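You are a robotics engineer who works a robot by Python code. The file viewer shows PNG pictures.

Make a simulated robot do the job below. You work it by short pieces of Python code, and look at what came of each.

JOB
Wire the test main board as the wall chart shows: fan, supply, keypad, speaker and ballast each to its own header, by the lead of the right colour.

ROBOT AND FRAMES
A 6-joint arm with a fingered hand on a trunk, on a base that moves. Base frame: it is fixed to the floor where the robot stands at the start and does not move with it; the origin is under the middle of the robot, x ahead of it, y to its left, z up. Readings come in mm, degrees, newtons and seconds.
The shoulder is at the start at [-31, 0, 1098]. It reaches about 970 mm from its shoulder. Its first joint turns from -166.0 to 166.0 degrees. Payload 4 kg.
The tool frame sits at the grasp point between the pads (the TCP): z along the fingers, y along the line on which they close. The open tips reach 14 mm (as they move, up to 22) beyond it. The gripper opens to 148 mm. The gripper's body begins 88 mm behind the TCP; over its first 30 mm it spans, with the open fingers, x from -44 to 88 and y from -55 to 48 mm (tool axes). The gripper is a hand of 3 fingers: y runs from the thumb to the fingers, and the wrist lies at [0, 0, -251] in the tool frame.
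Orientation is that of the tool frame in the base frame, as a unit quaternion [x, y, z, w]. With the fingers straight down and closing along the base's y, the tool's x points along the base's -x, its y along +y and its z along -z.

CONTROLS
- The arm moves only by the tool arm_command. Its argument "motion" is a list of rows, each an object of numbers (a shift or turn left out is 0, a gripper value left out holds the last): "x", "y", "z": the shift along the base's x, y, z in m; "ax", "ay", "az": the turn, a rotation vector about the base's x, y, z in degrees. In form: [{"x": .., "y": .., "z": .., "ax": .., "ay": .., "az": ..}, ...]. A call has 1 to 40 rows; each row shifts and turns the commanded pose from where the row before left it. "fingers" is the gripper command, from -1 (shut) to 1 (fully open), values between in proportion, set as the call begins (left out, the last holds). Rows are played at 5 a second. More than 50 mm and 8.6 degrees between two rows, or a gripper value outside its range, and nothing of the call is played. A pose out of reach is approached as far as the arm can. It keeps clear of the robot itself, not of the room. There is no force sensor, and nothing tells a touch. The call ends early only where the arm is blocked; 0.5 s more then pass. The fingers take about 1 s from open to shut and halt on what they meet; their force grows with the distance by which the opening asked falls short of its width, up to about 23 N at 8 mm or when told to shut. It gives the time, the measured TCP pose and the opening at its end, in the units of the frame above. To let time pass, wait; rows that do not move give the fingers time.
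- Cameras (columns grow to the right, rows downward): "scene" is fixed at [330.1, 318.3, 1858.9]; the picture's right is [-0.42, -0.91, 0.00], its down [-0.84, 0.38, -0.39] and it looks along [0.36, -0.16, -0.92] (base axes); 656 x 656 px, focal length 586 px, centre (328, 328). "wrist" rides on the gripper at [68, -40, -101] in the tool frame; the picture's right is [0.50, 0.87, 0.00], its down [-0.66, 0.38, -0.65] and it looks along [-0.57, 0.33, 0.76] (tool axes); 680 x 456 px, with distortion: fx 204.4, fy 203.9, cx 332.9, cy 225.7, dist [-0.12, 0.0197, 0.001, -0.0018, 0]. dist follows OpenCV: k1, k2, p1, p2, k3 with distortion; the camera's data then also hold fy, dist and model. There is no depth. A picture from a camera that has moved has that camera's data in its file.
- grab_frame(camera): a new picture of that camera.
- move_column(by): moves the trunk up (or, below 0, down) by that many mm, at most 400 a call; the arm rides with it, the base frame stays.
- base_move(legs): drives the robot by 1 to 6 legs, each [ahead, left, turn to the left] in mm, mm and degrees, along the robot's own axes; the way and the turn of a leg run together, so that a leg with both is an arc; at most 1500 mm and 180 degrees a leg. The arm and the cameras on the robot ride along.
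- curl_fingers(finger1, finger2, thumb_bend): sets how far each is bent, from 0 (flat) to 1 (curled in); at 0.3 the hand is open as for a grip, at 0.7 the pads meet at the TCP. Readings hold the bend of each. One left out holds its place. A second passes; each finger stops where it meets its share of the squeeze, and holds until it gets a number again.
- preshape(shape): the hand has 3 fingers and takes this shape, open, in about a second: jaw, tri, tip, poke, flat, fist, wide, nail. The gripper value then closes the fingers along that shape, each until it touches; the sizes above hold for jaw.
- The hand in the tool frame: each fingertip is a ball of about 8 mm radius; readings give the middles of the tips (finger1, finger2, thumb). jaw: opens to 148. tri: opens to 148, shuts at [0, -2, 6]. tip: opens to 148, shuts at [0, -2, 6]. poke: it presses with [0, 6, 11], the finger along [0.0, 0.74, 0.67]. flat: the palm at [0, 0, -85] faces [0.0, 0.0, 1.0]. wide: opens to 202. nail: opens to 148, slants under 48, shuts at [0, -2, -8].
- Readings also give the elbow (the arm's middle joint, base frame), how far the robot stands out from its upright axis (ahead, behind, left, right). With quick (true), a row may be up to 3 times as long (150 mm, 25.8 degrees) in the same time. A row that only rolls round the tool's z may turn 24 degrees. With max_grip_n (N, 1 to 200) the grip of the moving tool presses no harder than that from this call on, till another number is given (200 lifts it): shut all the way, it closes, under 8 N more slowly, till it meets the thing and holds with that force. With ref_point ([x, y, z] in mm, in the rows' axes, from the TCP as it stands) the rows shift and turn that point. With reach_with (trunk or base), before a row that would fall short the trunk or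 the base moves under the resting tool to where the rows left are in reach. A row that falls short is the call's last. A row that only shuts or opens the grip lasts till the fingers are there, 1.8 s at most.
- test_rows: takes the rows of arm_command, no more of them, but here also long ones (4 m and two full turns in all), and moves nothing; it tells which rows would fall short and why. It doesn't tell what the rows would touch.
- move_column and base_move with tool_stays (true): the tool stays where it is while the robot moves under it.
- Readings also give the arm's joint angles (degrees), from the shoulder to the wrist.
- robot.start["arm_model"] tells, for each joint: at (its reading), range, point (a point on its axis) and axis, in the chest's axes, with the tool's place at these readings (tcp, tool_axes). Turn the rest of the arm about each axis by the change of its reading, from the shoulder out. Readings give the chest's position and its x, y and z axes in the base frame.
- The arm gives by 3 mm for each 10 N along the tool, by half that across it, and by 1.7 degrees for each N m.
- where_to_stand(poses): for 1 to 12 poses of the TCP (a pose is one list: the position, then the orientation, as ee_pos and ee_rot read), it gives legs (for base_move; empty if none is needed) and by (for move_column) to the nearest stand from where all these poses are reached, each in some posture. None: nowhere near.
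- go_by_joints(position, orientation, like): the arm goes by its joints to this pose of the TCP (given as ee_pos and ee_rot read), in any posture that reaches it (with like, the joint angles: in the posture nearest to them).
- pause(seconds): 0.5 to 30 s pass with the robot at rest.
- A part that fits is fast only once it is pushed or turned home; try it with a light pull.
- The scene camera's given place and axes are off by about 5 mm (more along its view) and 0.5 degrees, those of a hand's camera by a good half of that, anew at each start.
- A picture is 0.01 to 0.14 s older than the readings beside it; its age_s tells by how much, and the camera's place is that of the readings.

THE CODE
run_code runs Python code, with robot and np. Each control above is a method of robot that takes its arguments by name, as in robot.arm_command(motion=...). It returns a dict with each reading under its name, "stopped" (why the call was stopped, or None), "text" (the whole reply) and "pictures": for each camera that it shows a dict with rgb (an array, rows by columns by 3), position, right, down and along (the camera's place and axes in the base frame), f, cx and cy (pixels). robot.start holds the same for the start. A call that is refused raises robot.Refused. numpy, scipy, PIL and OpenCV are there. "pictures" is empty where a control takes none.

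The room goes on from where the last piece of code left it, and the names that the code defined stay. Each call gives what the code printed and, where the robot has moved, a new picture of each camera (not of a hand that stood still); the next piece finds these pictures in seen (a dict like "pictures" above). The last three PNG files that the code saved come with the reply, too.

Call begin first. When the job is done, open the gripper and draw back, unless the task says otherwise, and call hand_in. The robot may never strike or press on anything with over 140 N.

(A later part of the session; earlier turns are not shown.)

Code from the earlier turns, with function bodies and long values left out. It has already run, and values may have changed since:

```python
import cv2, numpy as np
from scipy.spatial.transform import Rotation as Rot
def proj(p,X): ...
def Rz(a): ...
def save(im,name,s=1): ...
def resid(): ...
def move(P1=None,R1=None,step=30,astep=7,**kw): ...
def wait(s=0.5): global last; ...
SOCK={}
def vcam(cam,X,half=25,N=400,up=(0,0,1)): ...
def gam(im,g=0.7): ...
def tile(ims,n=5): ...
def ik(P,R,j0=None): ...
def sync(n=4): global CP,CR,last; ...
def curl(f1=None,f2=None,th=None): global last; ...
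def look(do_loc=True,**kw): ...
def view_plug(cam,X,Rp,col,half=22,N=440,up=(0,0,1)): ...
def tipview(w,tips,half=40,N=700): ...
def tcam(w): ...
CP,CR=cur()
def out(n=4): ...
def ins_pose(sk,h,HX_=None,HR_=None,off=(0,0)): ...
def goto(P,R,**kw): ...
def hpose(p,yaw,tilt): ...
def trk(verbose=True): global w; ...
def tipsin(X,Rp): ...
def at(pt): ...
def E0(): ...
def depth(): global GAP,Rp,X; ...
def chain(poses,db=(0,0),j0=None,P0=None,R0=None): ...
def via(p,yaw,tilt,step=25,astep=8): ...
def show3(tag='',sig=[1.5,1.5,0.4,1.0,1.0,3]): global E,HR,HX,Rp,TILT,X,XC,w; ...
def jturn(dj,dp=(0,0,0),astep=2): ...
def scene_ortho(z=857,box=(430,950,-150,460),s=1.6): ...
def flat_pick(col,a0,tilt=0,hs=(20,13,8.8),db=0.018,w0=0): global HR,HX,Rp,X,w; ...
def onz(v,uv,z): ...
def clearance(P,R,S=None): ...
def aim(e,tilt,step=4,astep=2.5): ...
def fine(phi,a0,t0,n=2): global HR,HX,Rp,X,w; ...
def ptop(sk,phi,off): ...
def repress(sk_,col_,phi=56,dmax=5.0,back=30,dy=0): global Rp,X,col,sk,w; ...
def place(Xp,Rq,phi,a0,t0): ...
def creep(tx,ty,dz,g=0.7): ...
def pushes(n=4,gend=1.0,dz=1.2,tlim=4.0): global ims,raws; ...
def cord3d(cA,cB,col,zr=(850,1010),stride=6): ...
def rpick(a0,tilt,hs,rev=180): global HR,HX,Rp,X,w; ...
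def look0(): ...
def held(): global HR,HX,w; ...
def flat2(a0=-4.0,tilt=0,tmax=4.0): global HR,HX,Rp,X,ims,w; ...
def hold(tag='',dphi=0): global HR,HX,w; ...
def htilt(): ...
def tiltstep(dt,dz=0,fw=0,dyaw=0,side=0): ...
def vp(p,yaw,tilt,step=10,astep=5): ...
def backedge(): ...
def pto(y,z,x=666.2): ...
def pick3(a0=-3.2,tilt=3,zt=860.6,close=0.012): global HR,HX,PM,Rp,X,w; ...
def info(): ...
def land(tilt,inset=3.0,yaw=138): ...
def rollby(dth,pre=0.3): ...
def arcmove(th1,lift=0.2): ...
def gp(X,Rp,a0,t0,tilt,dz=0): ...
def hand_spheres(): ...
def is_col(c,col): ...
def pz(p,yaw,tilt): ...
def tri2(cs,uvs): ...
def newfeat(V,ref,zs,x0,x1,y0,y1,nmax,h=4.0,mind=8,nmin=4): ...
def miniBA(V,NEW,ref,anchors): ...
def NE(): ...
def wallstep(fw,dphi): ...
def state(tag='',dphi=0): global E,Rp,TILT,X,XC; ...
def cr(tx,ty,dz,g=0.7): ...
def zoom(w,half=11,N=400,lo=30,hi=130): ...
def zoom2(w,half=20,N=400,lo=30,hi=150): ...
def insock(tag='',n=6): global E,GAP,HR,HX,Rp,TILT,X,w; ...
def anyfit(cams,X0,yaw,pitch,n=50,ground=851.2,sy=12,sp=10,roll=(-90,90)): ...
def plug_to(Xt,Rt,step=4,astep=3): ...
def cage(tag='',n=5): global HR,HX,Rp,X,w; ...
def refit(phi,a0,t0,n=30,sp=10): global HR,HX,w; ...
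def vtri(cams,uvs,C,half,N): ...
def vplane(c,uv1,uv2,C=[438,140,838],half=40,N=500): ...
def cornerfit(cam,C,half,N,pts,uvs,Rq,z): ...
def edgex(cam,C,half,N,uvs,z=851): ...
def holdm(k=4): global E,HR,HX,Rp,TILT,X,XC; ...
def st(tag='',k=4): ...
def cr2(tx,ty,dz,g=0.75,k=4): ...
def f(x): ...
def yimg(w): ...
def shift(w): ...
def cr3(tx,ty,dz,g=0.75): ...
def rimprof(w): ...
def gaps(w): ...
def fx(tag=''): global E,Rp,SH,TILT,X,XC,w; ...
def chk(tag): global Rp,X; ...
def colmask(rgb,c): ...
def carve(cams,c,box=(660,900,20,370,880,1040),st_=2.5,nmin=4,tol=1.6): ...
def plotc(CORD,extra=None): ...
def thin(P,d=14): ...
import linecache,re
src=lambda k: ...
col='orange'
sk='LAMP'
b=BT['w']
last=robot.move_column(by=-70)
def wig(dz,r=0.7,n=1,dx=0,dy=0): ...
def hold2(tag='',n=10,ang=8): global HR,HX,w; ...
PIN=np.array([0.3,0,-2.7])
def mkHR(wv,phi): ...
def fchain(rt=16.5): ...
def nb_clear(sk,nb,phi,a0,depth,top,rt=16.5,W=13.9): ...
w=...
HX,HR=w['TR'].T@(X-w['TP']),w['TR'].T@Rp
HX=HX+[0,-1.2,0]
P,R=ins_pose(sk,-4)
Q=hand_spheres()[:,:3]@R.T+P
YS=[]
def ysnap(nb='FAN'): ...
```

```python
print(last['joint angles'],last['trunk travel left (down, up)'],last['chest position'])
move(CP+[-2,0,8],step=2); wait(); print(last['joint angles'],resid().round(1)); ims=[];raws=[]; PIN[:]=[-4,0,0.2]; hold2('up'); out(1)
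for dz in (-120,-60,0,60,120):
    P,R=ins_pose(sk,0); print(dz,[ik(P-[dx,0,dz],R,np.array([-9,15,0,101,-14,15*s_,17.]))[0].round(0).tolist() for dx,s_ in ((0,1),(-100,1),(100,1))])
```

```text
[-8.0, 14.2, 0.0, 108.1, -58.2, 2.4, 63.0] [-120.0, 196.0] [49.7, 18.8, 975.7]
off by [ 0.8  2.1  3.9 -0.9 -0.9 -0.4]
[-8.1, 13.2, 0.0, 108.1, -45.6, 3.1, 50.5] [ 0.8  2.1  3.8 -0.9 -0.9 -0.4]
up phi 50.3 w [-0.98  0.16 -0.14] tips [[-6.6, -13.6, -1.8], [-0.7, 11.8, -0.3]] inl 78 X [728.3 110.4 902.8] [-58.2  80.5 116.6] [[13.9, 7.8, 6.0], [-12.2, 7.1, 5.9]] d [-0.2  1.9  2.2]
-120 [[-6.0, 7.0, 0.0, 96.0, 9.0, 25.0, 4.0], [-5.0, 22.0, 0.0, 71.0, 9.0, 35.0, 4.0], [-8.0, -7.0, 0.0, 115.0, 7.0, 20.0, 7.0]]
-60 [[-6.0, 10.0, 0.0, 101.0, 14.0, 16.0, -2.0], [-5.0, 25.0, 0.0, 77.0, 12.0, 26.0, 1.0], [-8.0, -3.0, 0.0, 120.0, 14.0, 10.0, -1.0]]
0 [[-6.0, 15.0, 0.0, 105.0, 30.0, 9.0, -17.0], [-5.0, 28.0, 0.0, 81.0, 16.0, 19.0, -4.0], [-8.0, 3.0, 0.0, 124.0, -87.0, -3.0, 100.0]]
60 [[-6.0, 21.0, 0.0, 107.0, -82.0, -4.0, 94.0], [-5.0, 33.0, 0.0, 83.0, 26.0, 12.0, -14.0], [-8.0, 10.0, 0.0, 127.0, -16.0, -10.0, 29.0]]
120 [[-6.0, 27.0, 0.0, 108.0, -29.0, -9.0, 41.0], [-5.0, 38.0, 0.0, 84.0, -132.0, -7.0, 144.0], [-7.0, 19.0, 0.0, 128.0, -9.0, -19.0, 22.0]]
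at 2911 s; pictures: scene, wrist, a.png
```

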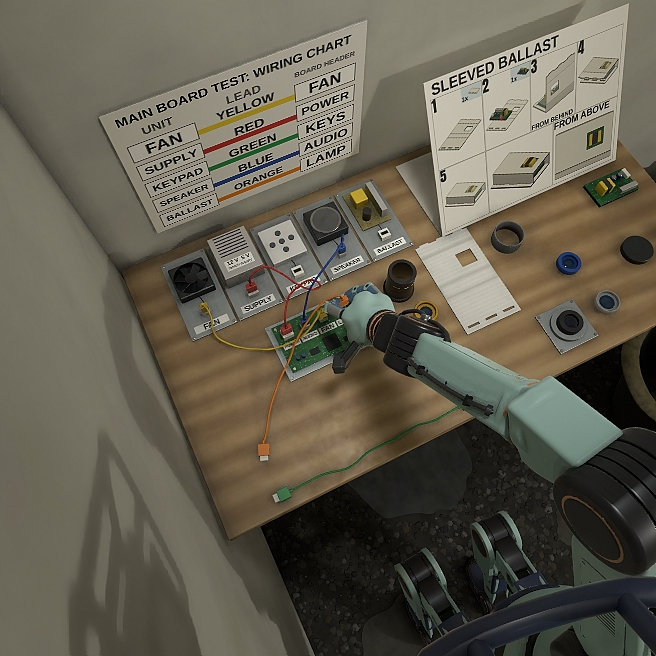

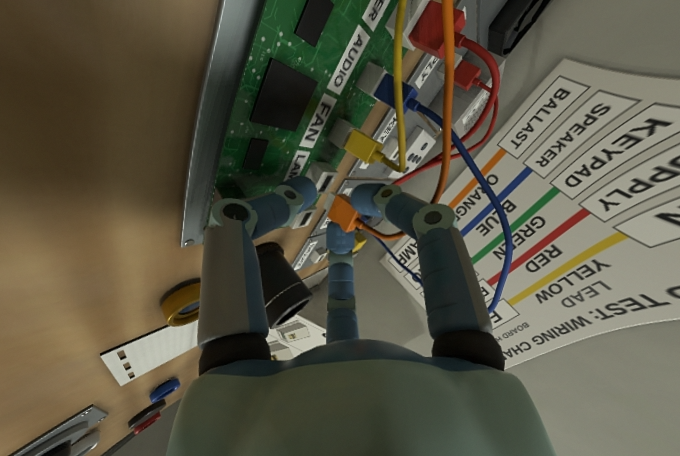

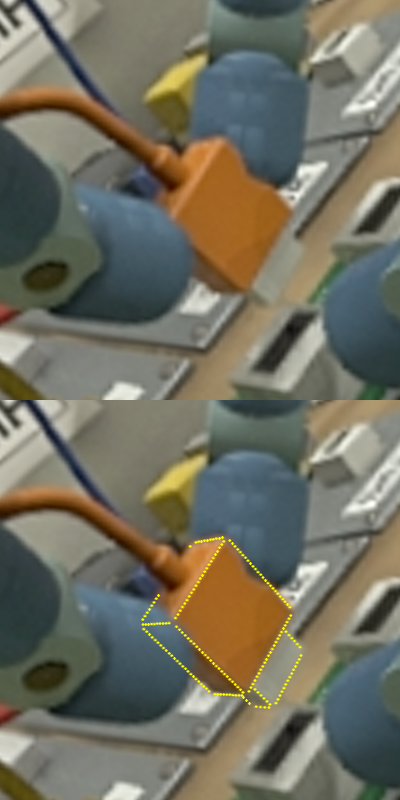

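```python
move(CP+[-18,-4,22],step=5); print(last['joint angles'])
last=robot.move_column(by=-60,tool_stays=True); print(last['stopped'],last['joint angles'])
last=robot.base_move(legs=[[-70,0,0]],tool_stays=True); print(last['robot x, y, heading'],last['stopped'],last['joint angles']); sync(2); DLAST=np.zeros(6); wait()
w=look(srch=6); ims=[];raws=[]; hold2('after',n=14); out(1); save(view_plug(tcam(w),HX,HR,col,24,500,(0,0,-1)),'b.png')
```

```text
off by [-0.2  2.   4.5 -0.8 -0.9 -0.3]
[-8.1, 9.1, 0.0, 110.4, -27.9, 4.6, 32.8]
None [-8.7, 1.3, 0.0, 107.9, -11.9, 13.3, 16.6]
[49.2, 22.2, 1.0] None [-7.4, 11.0, 0.0, 93.3, -5.3, 17.9, 9.4]
sync [704.5 106.8 928.6] [0.4 0.6 0.5]
loc [-0.88  0.09 -0.3  -0.02  0.01  0.08] inl 39 / 43 med 0.12
after phi 50.4 w [-0.98  0.17 -0.13] tips [[-6.4, -13.5, -2.1], [-1.7, 12.8, -1.1]] inl 67 X [712.3 106.9 925.7] [-56.6  80.6 117.5] [[13.9, 7.8, 6.0], [-12.9, 8.5, 5.6]] d [-0.9  0.1 -0.3]
at 2919 s; pictures: scene, wrist, a.png, b.png
```

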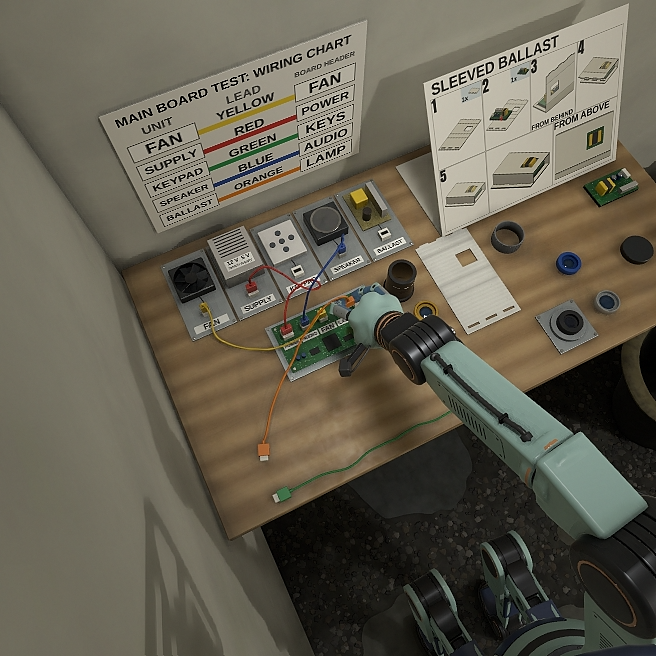

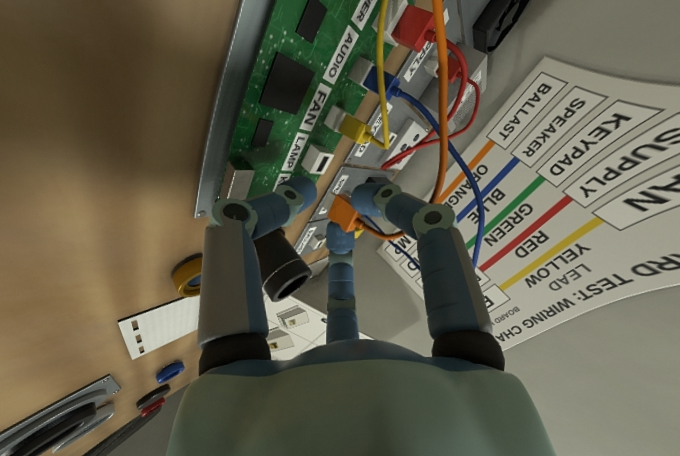

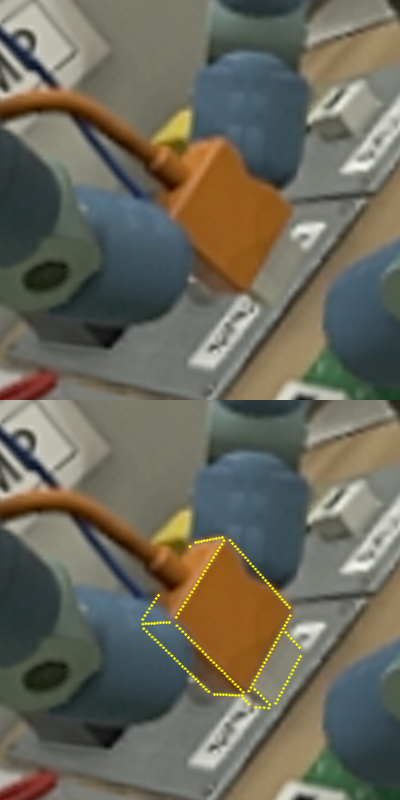

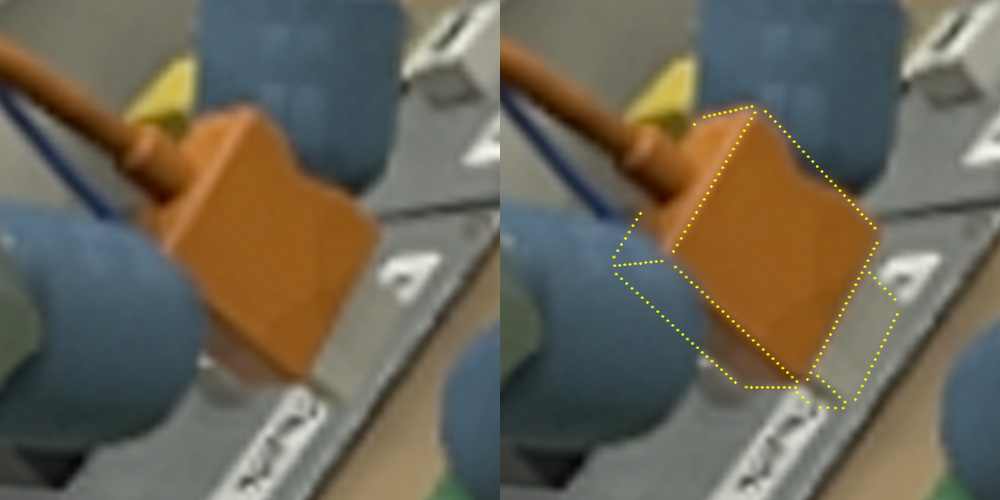

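```python
ims=[];raws=[];YS=[]
chain([('pre',ins_pose(sk,16,off=(-10,0))),('in',ins_pose(sk,-4))]); P,R=ins_pose(sk,-4); Q=hand_spheres()[:,:3]@R.T+P; print(Q[[12,14,16,19,21,23]].round(0).tolist())
goto(*ins_pose(sk,18,off=(-10,0)),step=6,astep=3); wait(); show3('pre'); ysnap()
aim((0,0,10),(1,2,0)); show3('over'); ysnap()
aim((-0.3,0.1,5.0),(1,3,0),step=2); show3('h5'); ysnap()
aim((-0.3,0.1,2.4),(1,3,0),step=2); show3('h2.4'); ysnap(); print(last['joint angles'])
out(4); save(tile(YS,4),'b.png')
```

```text
pre            [-6. 14.  0. 89.  8. 23.  5.] e0.0 tube 42
in             [-6. 17.  0. 88.  9. 21.  3.] e0.0 tube 32
[[733.0, 102.0, 891.0], [727.0, 89.0, 905.0], [717.0, 63.0, 928.0], [706.0, 120.0, 871.0], [689.0, 118.0, 878.0], [656.0, 116.0, 887.0]]
pre E [-9.88 -0.26 17.6 ] ifrim [ 12.41 -13.29] tilt [-0.6  0.5 -0.6] tips [[-6.7, -13.7, -1.8], [-1.8, 12.7, -1.1]] inl 82 elev 34 d [-0.7 -0.2 -0.6]
over E [ 0.03  0.62 10.62] ifrim [12.49 -6.4 ] tilt [ 1.   2.4 -0.5] tips [[-6.8, -13.7, -1.6], [-1.9, 12.6, -1.2]] inl 79 elev 37 d [-0.6  0.5  0.2]
h5 E [-0.49 -0.66  4.78] ifrim [ 5.04 -3.73] tilt [ 0.5  3.  -0.4] tips [[-7.0, -13.6, -1.4], [-1.8, 12.7, -1.2]] inl 86 elev 37 d [-0.8 -0.1 -0. ]
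h2.4 E [ 0.29 -0.48  1.1 ] ifrim [ 1.57 -1.17] tilt [0.  3.1 0.2] tips [[-7.2, -13.7, -1.3], [-1.5, 12.5, -1.1]] inl 79 elev 37 d [-0.2 -0.2 -1.4]
[-4.5, 17.5, 0.0, 85.3, 16.8, 25.7, -3.7]
at 2925 s; pictures: scene, wrist, a.png, b.png
```

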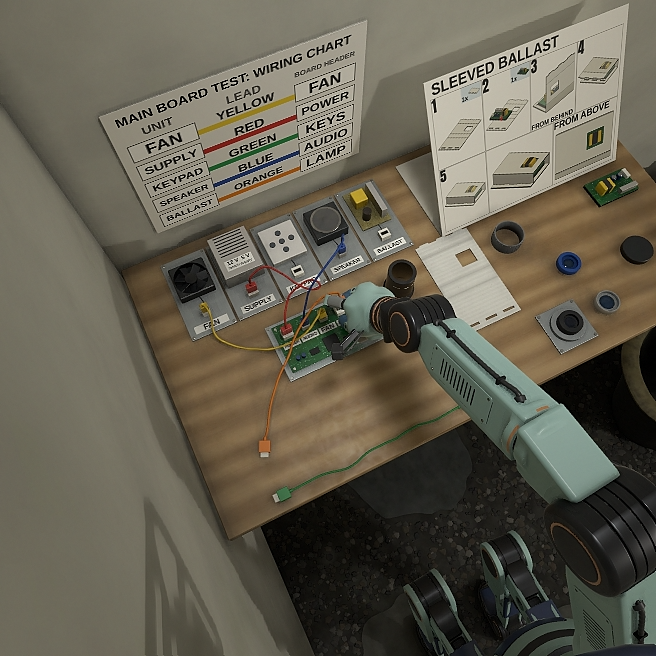

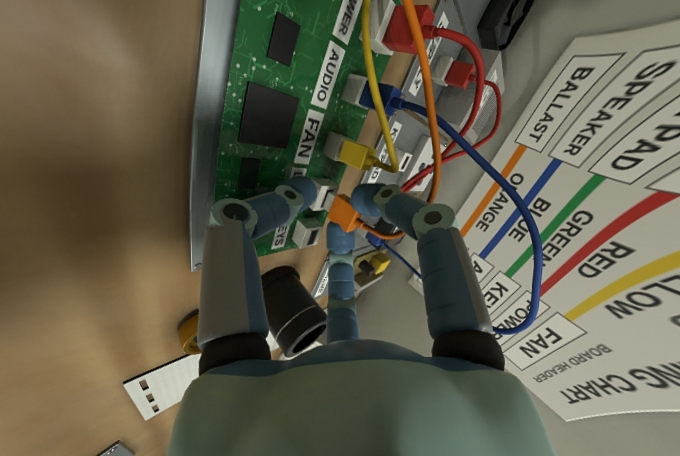

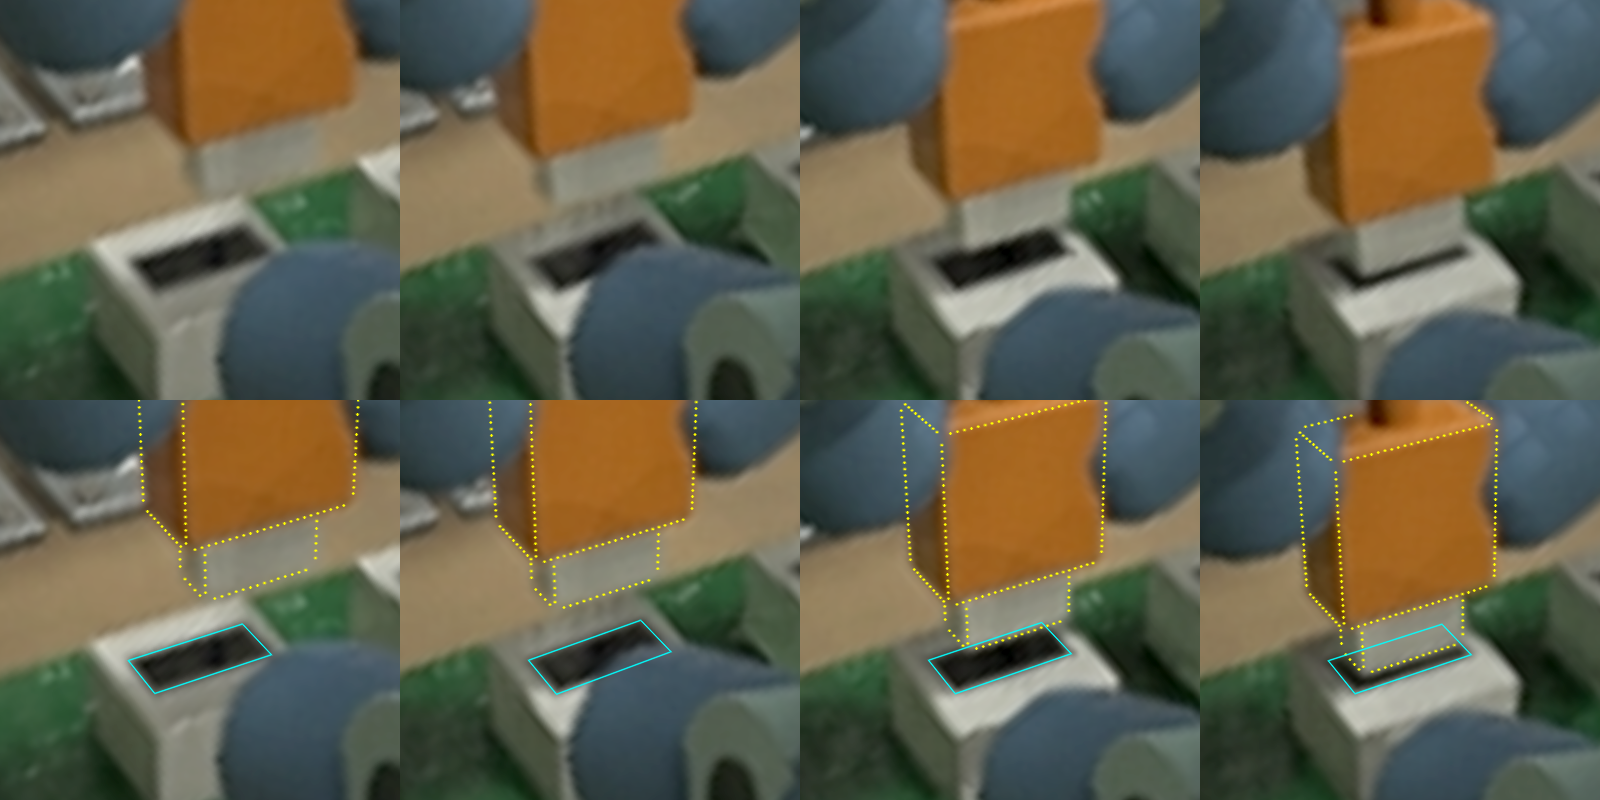

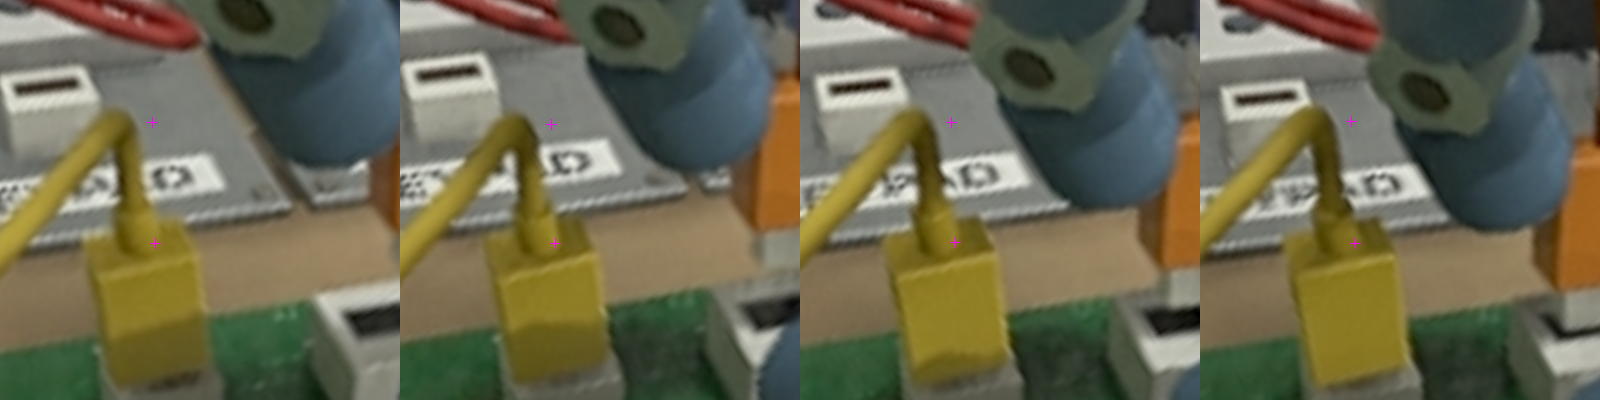

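```python
ims=[];raws=[]
creep(-0.2,0.1,0.0,g=0.8); creep(-0.2,0.1,-0.7); creep(-0.2,0.1,-0.8,g=0.5); creep(0,0.1,-0.9,g=0.4)
out(4)
```

```text
creep E [-0.13 -0.4   1.12] ifrim [ 1.18 -1.11] tilt [-0.3  2.  -0.1] tips [[-7.3, -13.8, -1.2], [-1.5, 12.4, -1.0]] inl 77 elev 37 d [-0.8 -0.4 -1.3]
creep E [0.3  0.22 1.05] ifrim [ 1.52 -0.44] tilt [-0.7  2.4 -0.1] tips [[-7.4, -13.9, -1.1], [-1.4, 12.3, -1.0]] inl 76 elev 37 d [-0.3  0.1 -0.7]
creep E [0.12 0.1  0.97] ifrim [ 1.25 -0.51] tilt [ 0.6  1.9 -0.2] tips [[-7.2, -13.7, -1.0], [-1.8, 12.5, -0.9]] inl 82 elev 37 d [-0.5 -0.6  0.2]
creep E [ 0.27 -0.16  0.52] ifrim [ 0.88 -0.49] tilt [-0.   1.6 -0.1] tips [[-7.0, -13.7, -1.0], [-1.3, 12.5, -0.7]] inl 83 elev 37 d [-0.5 -0.6  0.3]
at 2929 s; pictures: scene, wrist, a.png
```

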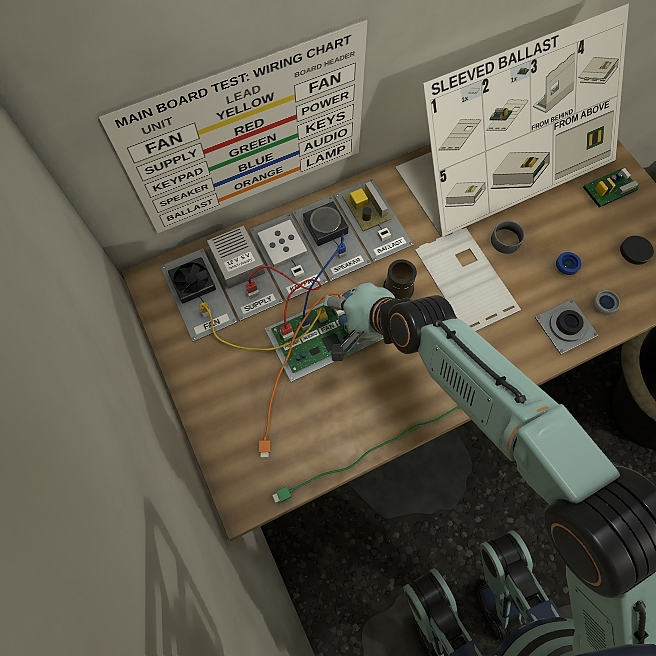

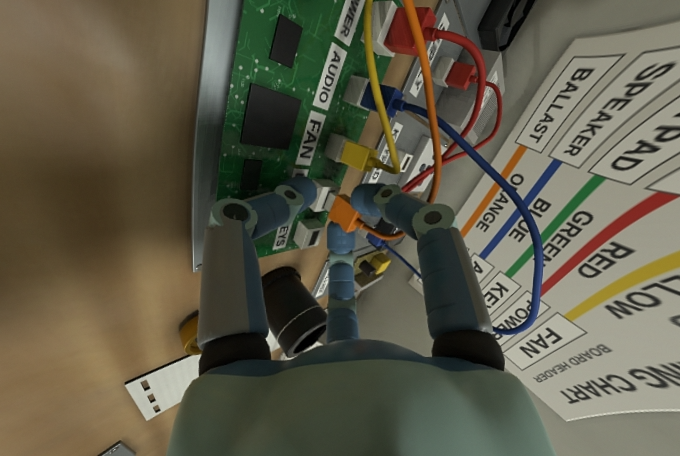

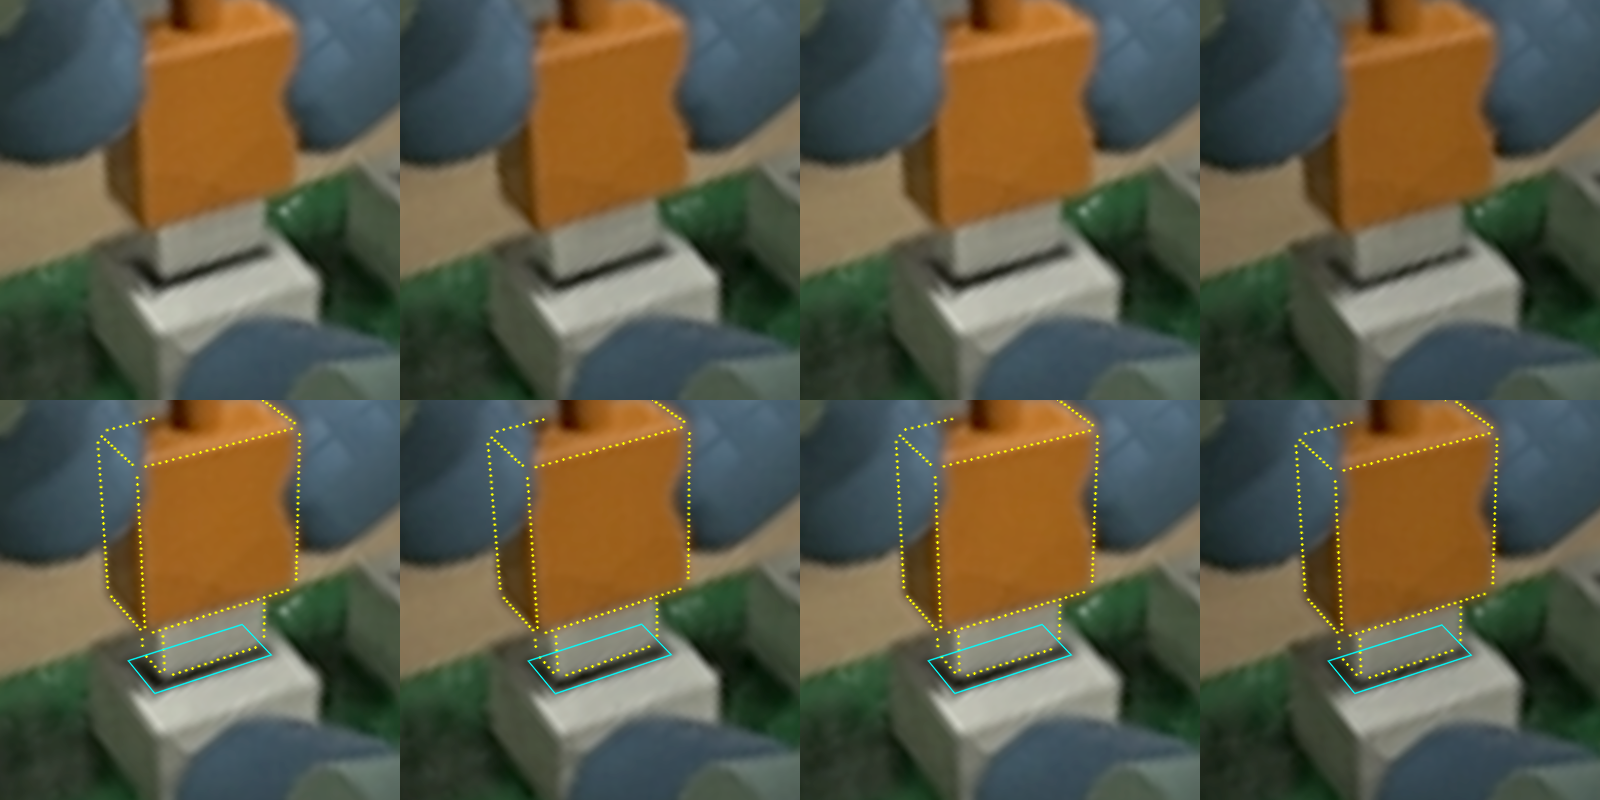

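```python
def pushes2(n=4,dz=1.0,gend=1.0):
    global ims,raws
    ims=[];raws=[]; tp0=np.array(tipsin(at(HX),w['TR']@HR))
    for i in range(n):
        move(CP+[np.clip(-0.12*(TILT[1]-1),-0.5,0.5),np.clip(0.12*TILT[0],-0.5,0.5),-dz]); wait(); show3('push'); g,a=depth(); print('      ',last['fingertips'])
        tp=np.array(tipsin(at(HX),w['TR']@HR))
        if g<gend or np.abs(tp-tp0).max()>3 or np.abs(TILT).max()>7: break
    out(min(4,len(ims)))
pushes2(4)
```

```text
push E [-0.15  0.06 -0.05] ifrim [-0.21  0.09] tilt [-0.3  0.6  0.4] tips [[-6.0, -13.7, -0.9], [-0.3, 13.3, -0.9]] inl 72 elev 36 d [-1.4 -0.3 -0.3]
   gap 7.64 tilt [-0.2  0.1  1. ] tips [[-6.0, -13.7, -1.1], [-0.4, 13.3, -0.6]] inl 73
       [[13.9, 7.8, 6.0], [-13.6, 9.1, 5.7], [0.5, -27.2, 5.9]]
push E [ 0.36  0.39 -0.49] ifrim [-0.23  0.7 ] tilt [1.2 0.5 0.8] tips [[-4.4, -13.2, 0.4], [1.0, 12.3, 0.1]] inl 74 elev 36 d [-1.1 -0.6 -0.5]
   gap 7.20 tilt [0.6 1.  1. ] tips [[-4.5, -13.1, 0.4], [1.1, 12.3, 0.1]] inl 66
       [[13.3, 6.5, 5.5], [-12.7, 7.8, 6.1], [0.5, -27.2, 5.9]]
push E [ 0.4   0.47 -0.45] ifrim [-0.15  0.75] tilt [1.9 0.4 1. ] tips [[-4.1, -12.7, -1.4], [0.7, 12.7, -0.1]] inl 70 elev 36 d [-1.3 -0.8 -0. ]
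   gap 7.27 tilt [0.6 0.9 0.3] tips [[-4.3, -12.6, -1.3], [1.0, 12.8, -0.3]] inl 65
       [[12.9, 8.3, 6.3], [-13.0, 8.5, 5.7], [0.5, -27.2, 5.9]]
push E [ 0.56  0.48 -0.53] ifrim [-0.1   0.83] tilt [0.9 0.8 1.1] tips [[-3.9, -12.9, -1.4], [1.4, 12.4, -0.0]] inl 65 elev 36 d [-1.1 -0.4  0.5]
   gap 7.23 tilt [-0.5  1.5  0.7] tips [[-4.1, -12.7, -1.3], [1.7, 12.5, -0.3]] inl 65
       [[12.9, 8.3, 6.3], [-13.0, 8.5, 5.7], [0.5, -27.2, 5.9]]
at 2933 s; pictures: scene, wrist, a.png
```

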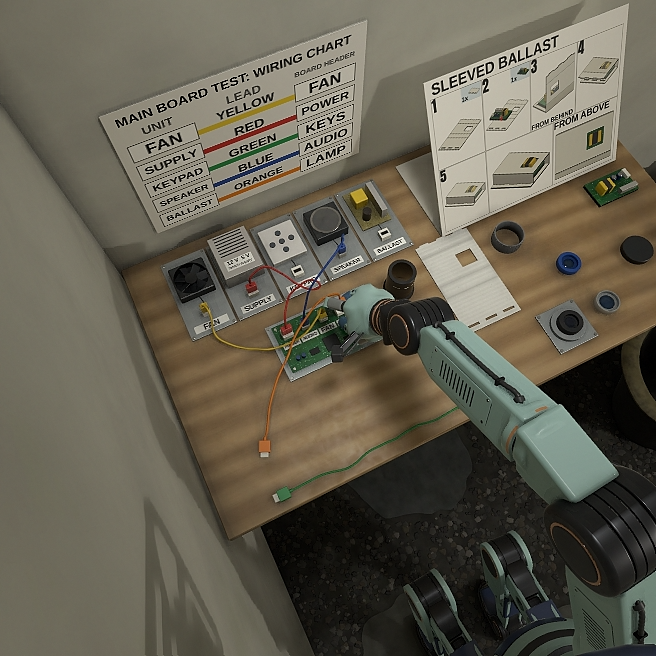

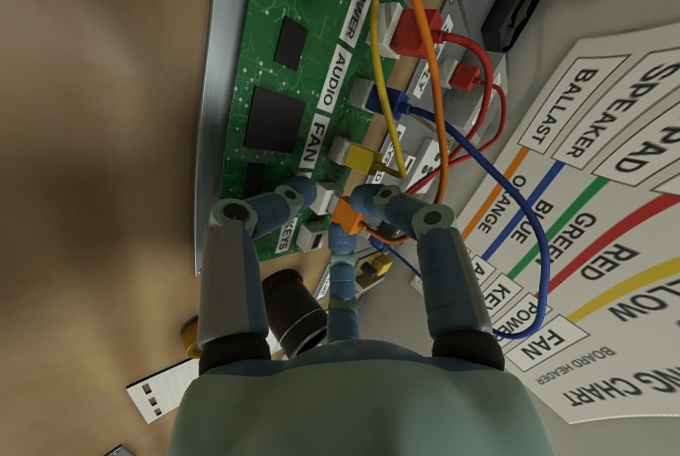

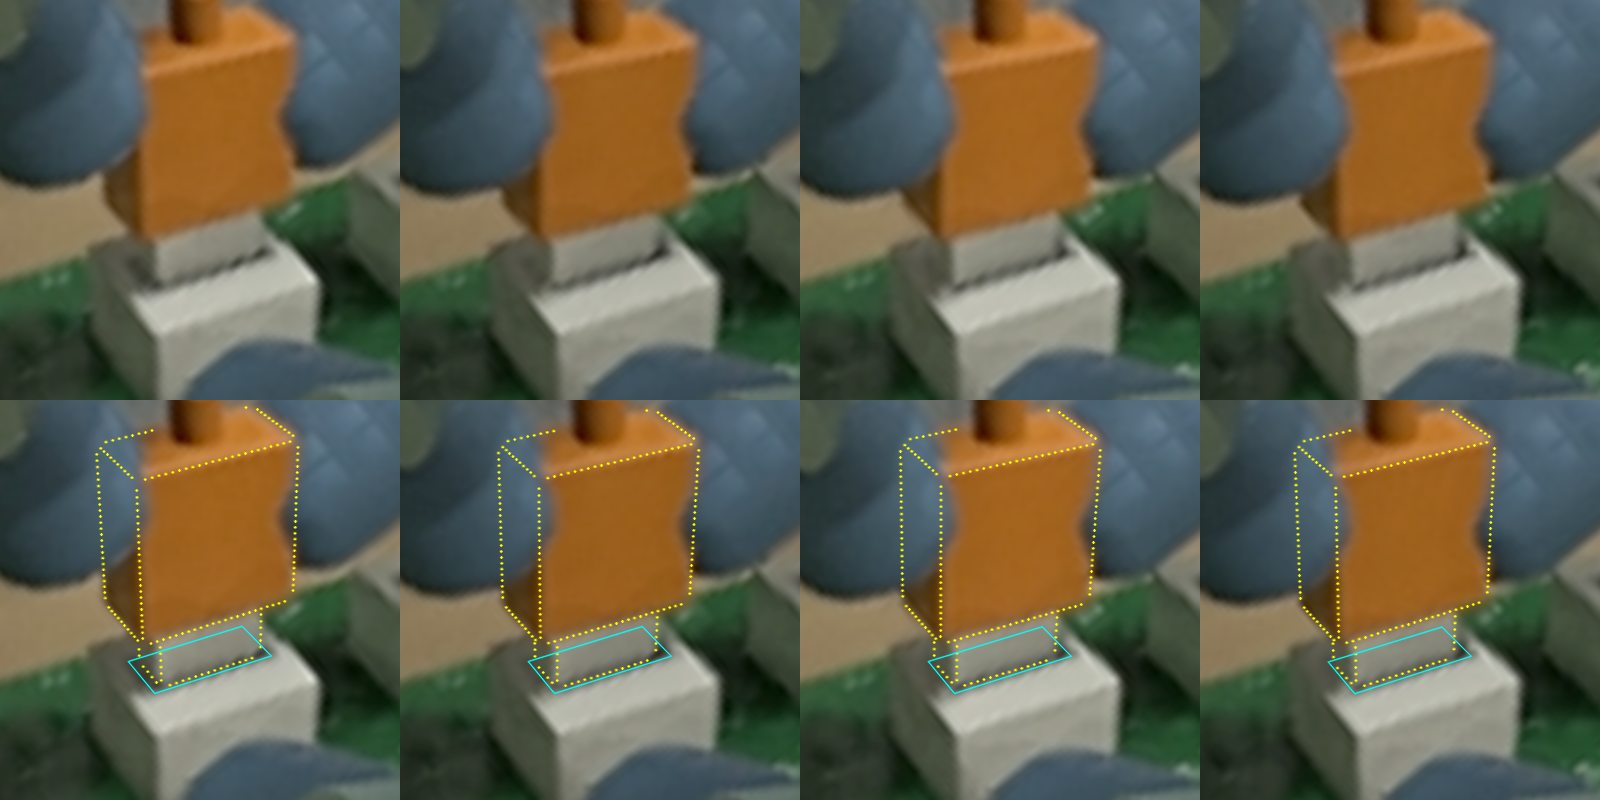

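```python
ims=[];raws=[]
move(CP+[0,0,0.8]); print(last['bend'])
curl(b+0.042,b+0.042); wait(); print(last['bend'],last['fingertips']); show3('tight',sig=[2,2,1,3,3,3]); g,a=depth()
out(1)
```

```text
[0.66, 0.66, 0.6]
[0.67, 0.67, 0.6] [[13.3, 5.7, 5.7], [-11.6, 6.2, 7.0], [0.5, -27.2, 5.9]]
tight E [0.38 2.   1.5 ] ifrim [2.24 1.03] tilt [ 4.   0.7 -0.1] tips [[-0.6, -13.3, 0.9], [4.3, 11.1, 0.3]] inl 60 elev 36 d [-1.1 -0.3  0.2]
   gap 8.97 tilt [-0.   1.6 -5.7] tips [[-1.7, -13.6, 2.5], [4.9, 10.2, -0.6]] inl 52
at 2934 s; pictures: scene, wrist, a.png
```

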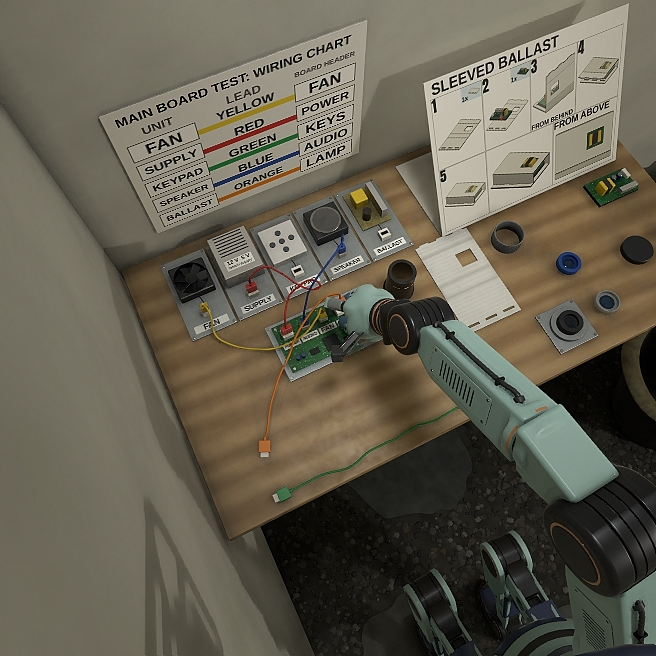

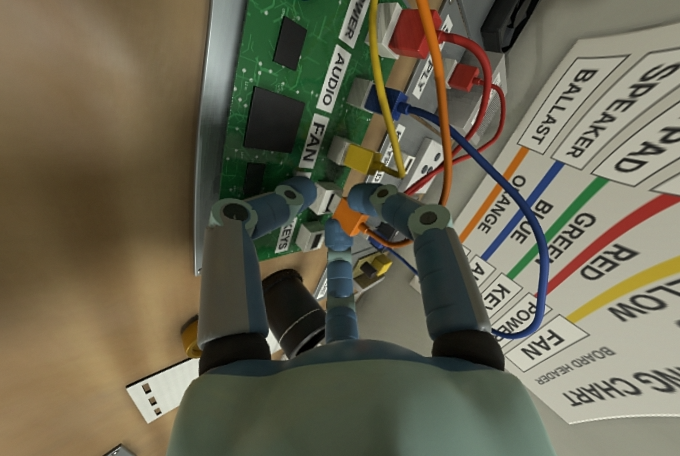

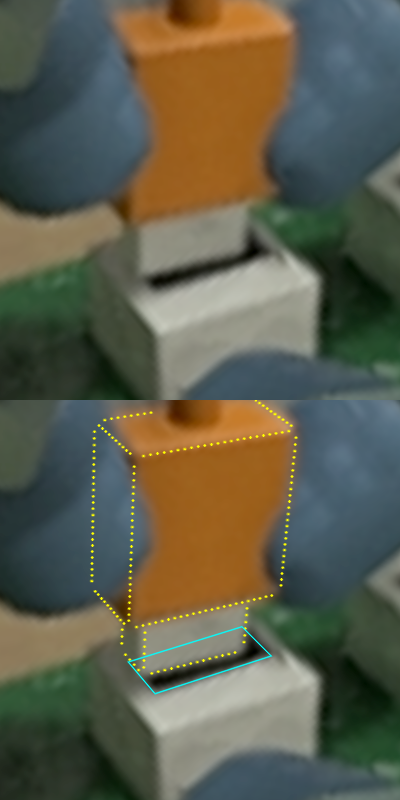

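```python
ks=sorted([k for k in linecache.cache if re.fullmatch(r'code\d+',k)],key=lambda k:int(k[4:]))
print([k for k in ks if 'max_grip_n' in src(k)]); 
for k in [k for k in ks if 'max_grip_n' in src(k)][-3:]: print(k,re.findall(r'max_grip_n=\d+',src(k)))
ims=[];raws=[]; PIN[:]=[2,0,0.5]
move(CP+[-3,0,10],step=3); wait(); hold2('up',n=8)
W=[((690,108,935),188,-36),((660,105,945),205,-25),((655,105,950),235,-10),((658,100,945),262,15),((662,95,915),268,40)]
chain([(str(i),hpose(*p)) for i,p in enumerate(W)]+[('blk',hpose((667,90,879),272,60))])
for p in W[:3]: via(*p,step=15,astep=6)
wait(); hold2('mid',n=8); out(2)
```

```text
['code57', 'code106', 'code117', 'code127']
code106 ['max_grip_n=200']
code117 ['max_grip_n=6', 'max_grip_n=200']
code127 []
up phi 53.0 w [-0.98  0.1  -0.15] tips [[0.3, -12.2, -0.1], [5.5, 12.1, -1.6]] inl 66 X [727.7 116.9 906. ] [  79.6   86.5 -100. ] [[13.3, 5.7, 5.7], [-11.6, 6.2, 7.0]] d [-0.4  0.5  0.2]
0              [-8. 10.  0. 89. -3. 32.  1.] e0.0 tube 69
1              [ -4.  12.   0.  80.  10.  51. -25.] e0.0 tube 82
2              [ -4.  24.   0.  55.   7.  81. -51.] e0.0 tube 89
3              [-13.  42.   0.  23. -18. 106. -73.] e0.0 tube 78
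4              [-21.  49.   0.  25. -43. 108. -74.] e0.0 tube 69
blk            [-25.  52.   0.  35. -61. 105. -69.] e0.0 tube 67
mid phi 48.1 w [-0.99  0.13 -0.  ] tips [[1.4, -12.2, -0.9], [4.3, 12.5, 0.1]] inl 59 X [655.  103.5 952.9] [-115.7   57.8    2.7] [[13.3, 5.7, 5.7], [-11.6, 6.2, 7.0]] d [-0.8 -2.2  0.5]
at 2941 s; pictures: scene, wrist, a.png
```

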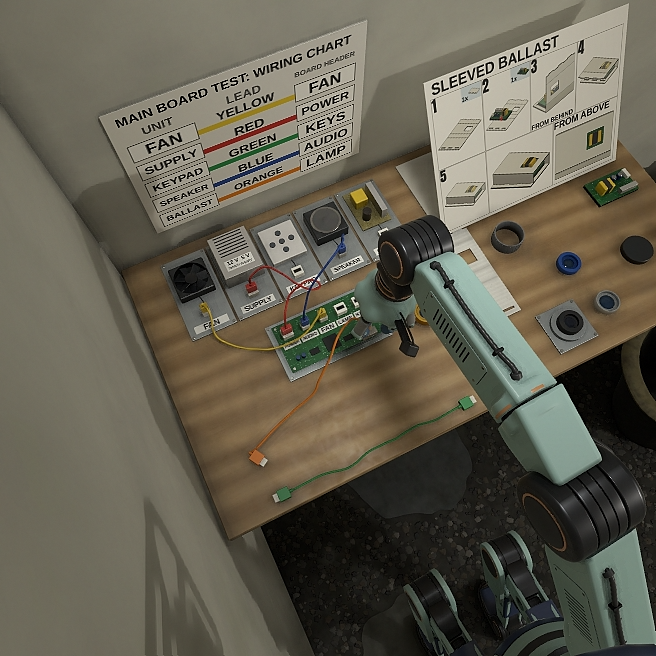

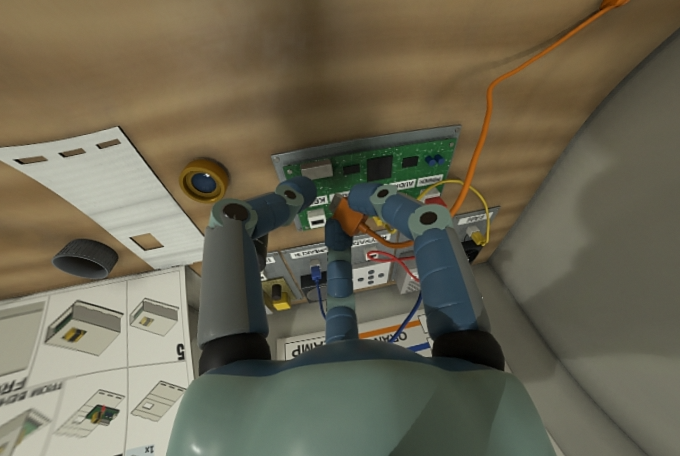

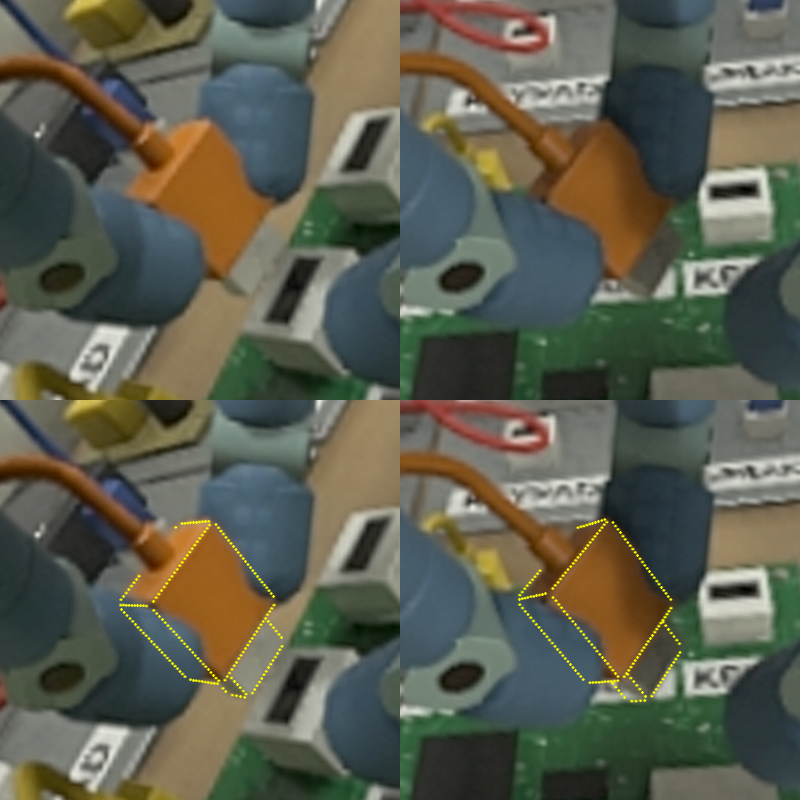

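```python
import inspect
ims=[];raws=[]
print(col,sk,last['fingertips'],last['joint angles'])
via((658,100,945),262,15); wait(); hold2('a')
via((662,95,915),268,40); wait(); hold2('b')
out(2)
print(last['joint angles'])
```

```text
orange LAMP [[13.3, 5.7, 5.7], [-11.6, 6.2, 7.0], [0.5, -27.2, 5.9]] [-3.8, 24.8, 0.0, 54.2, 6.9, 81.6, -51.0]
a phi 46.1 w [-0.99  0.13 -0.03] tips [[0.6, -13.1, 0.1], [4.0, 11.6, 0.7]] inl 73 X [659.1 102.8 945.6] [-90.4  30.9  -0.3] [[13.3, 5.7, 5.7], [-11.6, 6.2, 7.0]] d [-0.5 -1.5  0.2]
b phi 46.4 w [-0.99  0.09 -0.08] tips [[0.6, -12.8, 0.7], [4.2, 11.9, -0.3]] inl 75 X [663.4  98.  915.2] [-84.9   6.4   0.2] [[13.3, 5.7, 5.7], [-11.6, 6.2, 7.0]] d [ 0.4 -1.6  0.6]
[-21.4, 49.6, 0.0, 23.1, -43.3, 108.5, -75.0]
at 2945 s; pictures: scene, wrist, a.png
```

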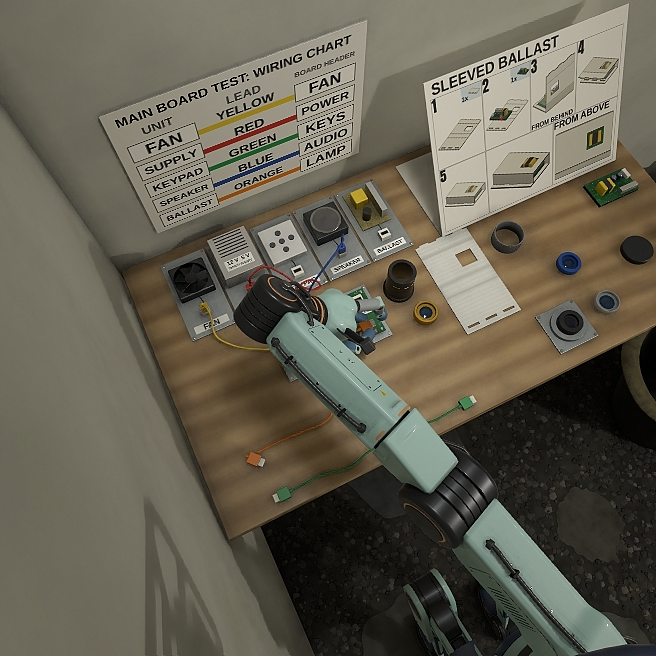

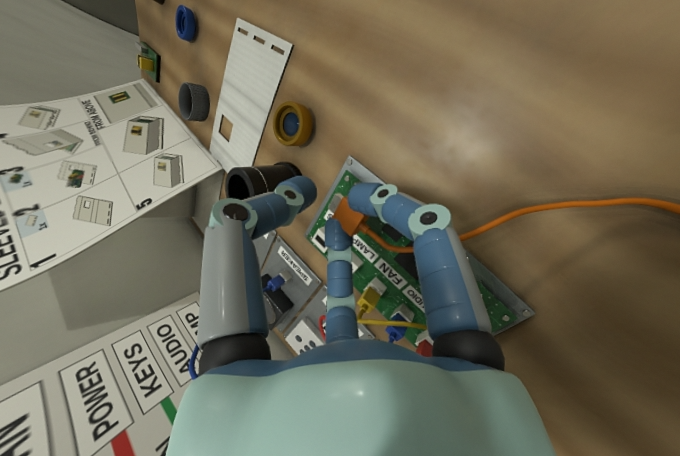

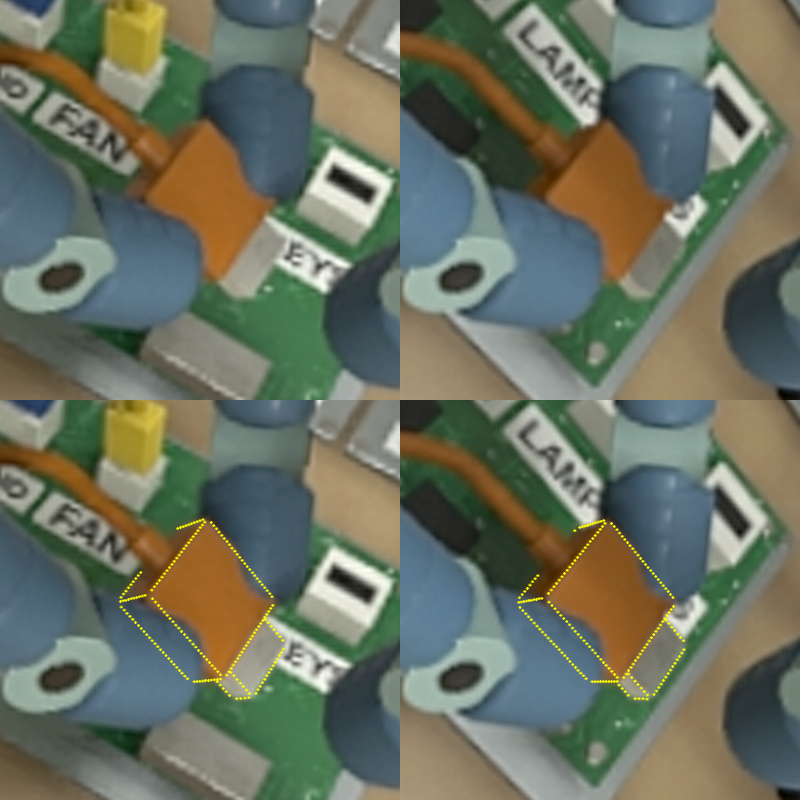

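```python
ims=[];raws=[]
plug_to((666.3,86,892),Rz(273),step=6); hx,hr=HX.copy(),HR.copy(); hold2('a')
print((HX-hx).round(1),Rot.from_matrix(HR@hr.T).as_rotvec(degrees=True).round(1))
out(1)
print(last['joint angles'])
```

```text
a phi 46.7 w [-0.99  0.07 -0.12] tips [[0.6, -12.5, 0.9], [4.5, 12.1, -1.1]] inl 69 X [665.8  86.3 891.6] [-86.5   0.1   2.4] [[13.3, 5.7, 5.7], [-11.6, 6.2, 7.0]] d [ 0.2 -1.4 -0.2]
[ 0.3 -0.1 -0.3] [-0.6 -1.9  1.3]
[-21.7, 52.4, 0.0, 24.7, -48.7, 108.3, -71.4]
at 2947 s; pictures: scene, wrist, a.png
```

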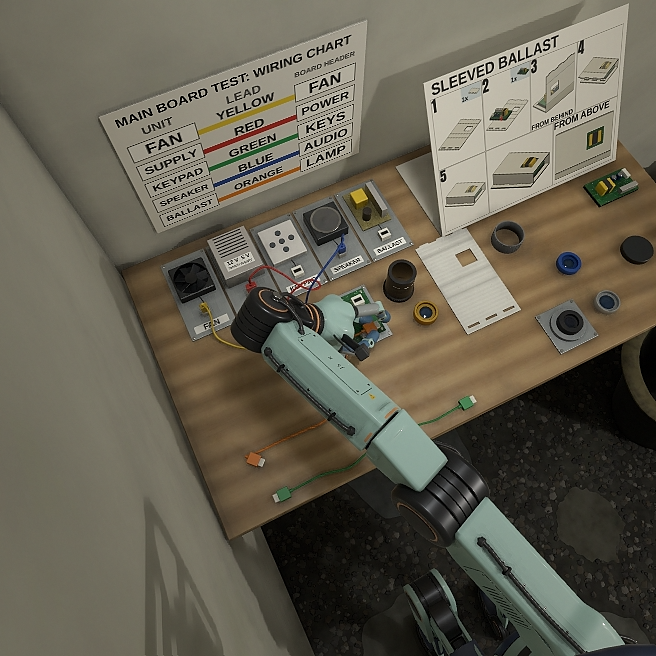

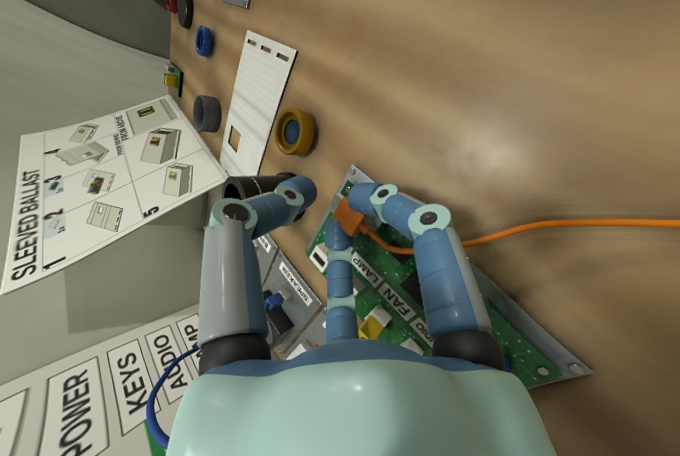

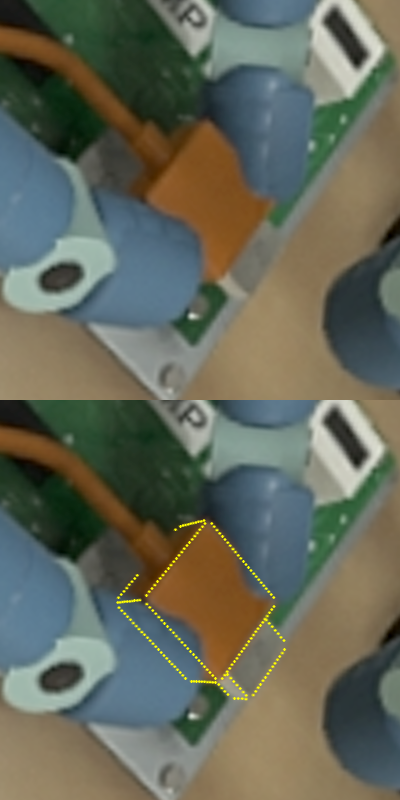

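```python
ims=[];raws=[]
HX,HR=0.5*(HX+hx),Rot.from_matrix([HR,hr]).mean().as_matrix()
plug_to((666.3,86,883.5),Rz(273),step=4); w=look(verbose=False); print(at(HX),w['d'][:3]); ims.append(view_plug(w['cam'],at(HX),w['TR']@HR,col,30,400))
plug_to((666.3,86,880.7),Rz(273),step=2); w=look(verbose=False); print(at(HX),w['d'][:3],last['fingertips']); ims.append(view_plug(w['cam'],at(HX),w['TR']@HR,col,30,400))
save(tile(ims,2),'a.png')
```

```text
[666.21  87.   882.99] [ 0.1  -0.45 -0.68]
[665.75  86.14 880.89] [-0.44 -0.3  -0.49] [[13.3, 5.7, 5.7], [-11.6, 6.2, 7.0], [0.5, -27.2, 5.9]]
at 2949 s; pictures: scene, wrist, a.png
```

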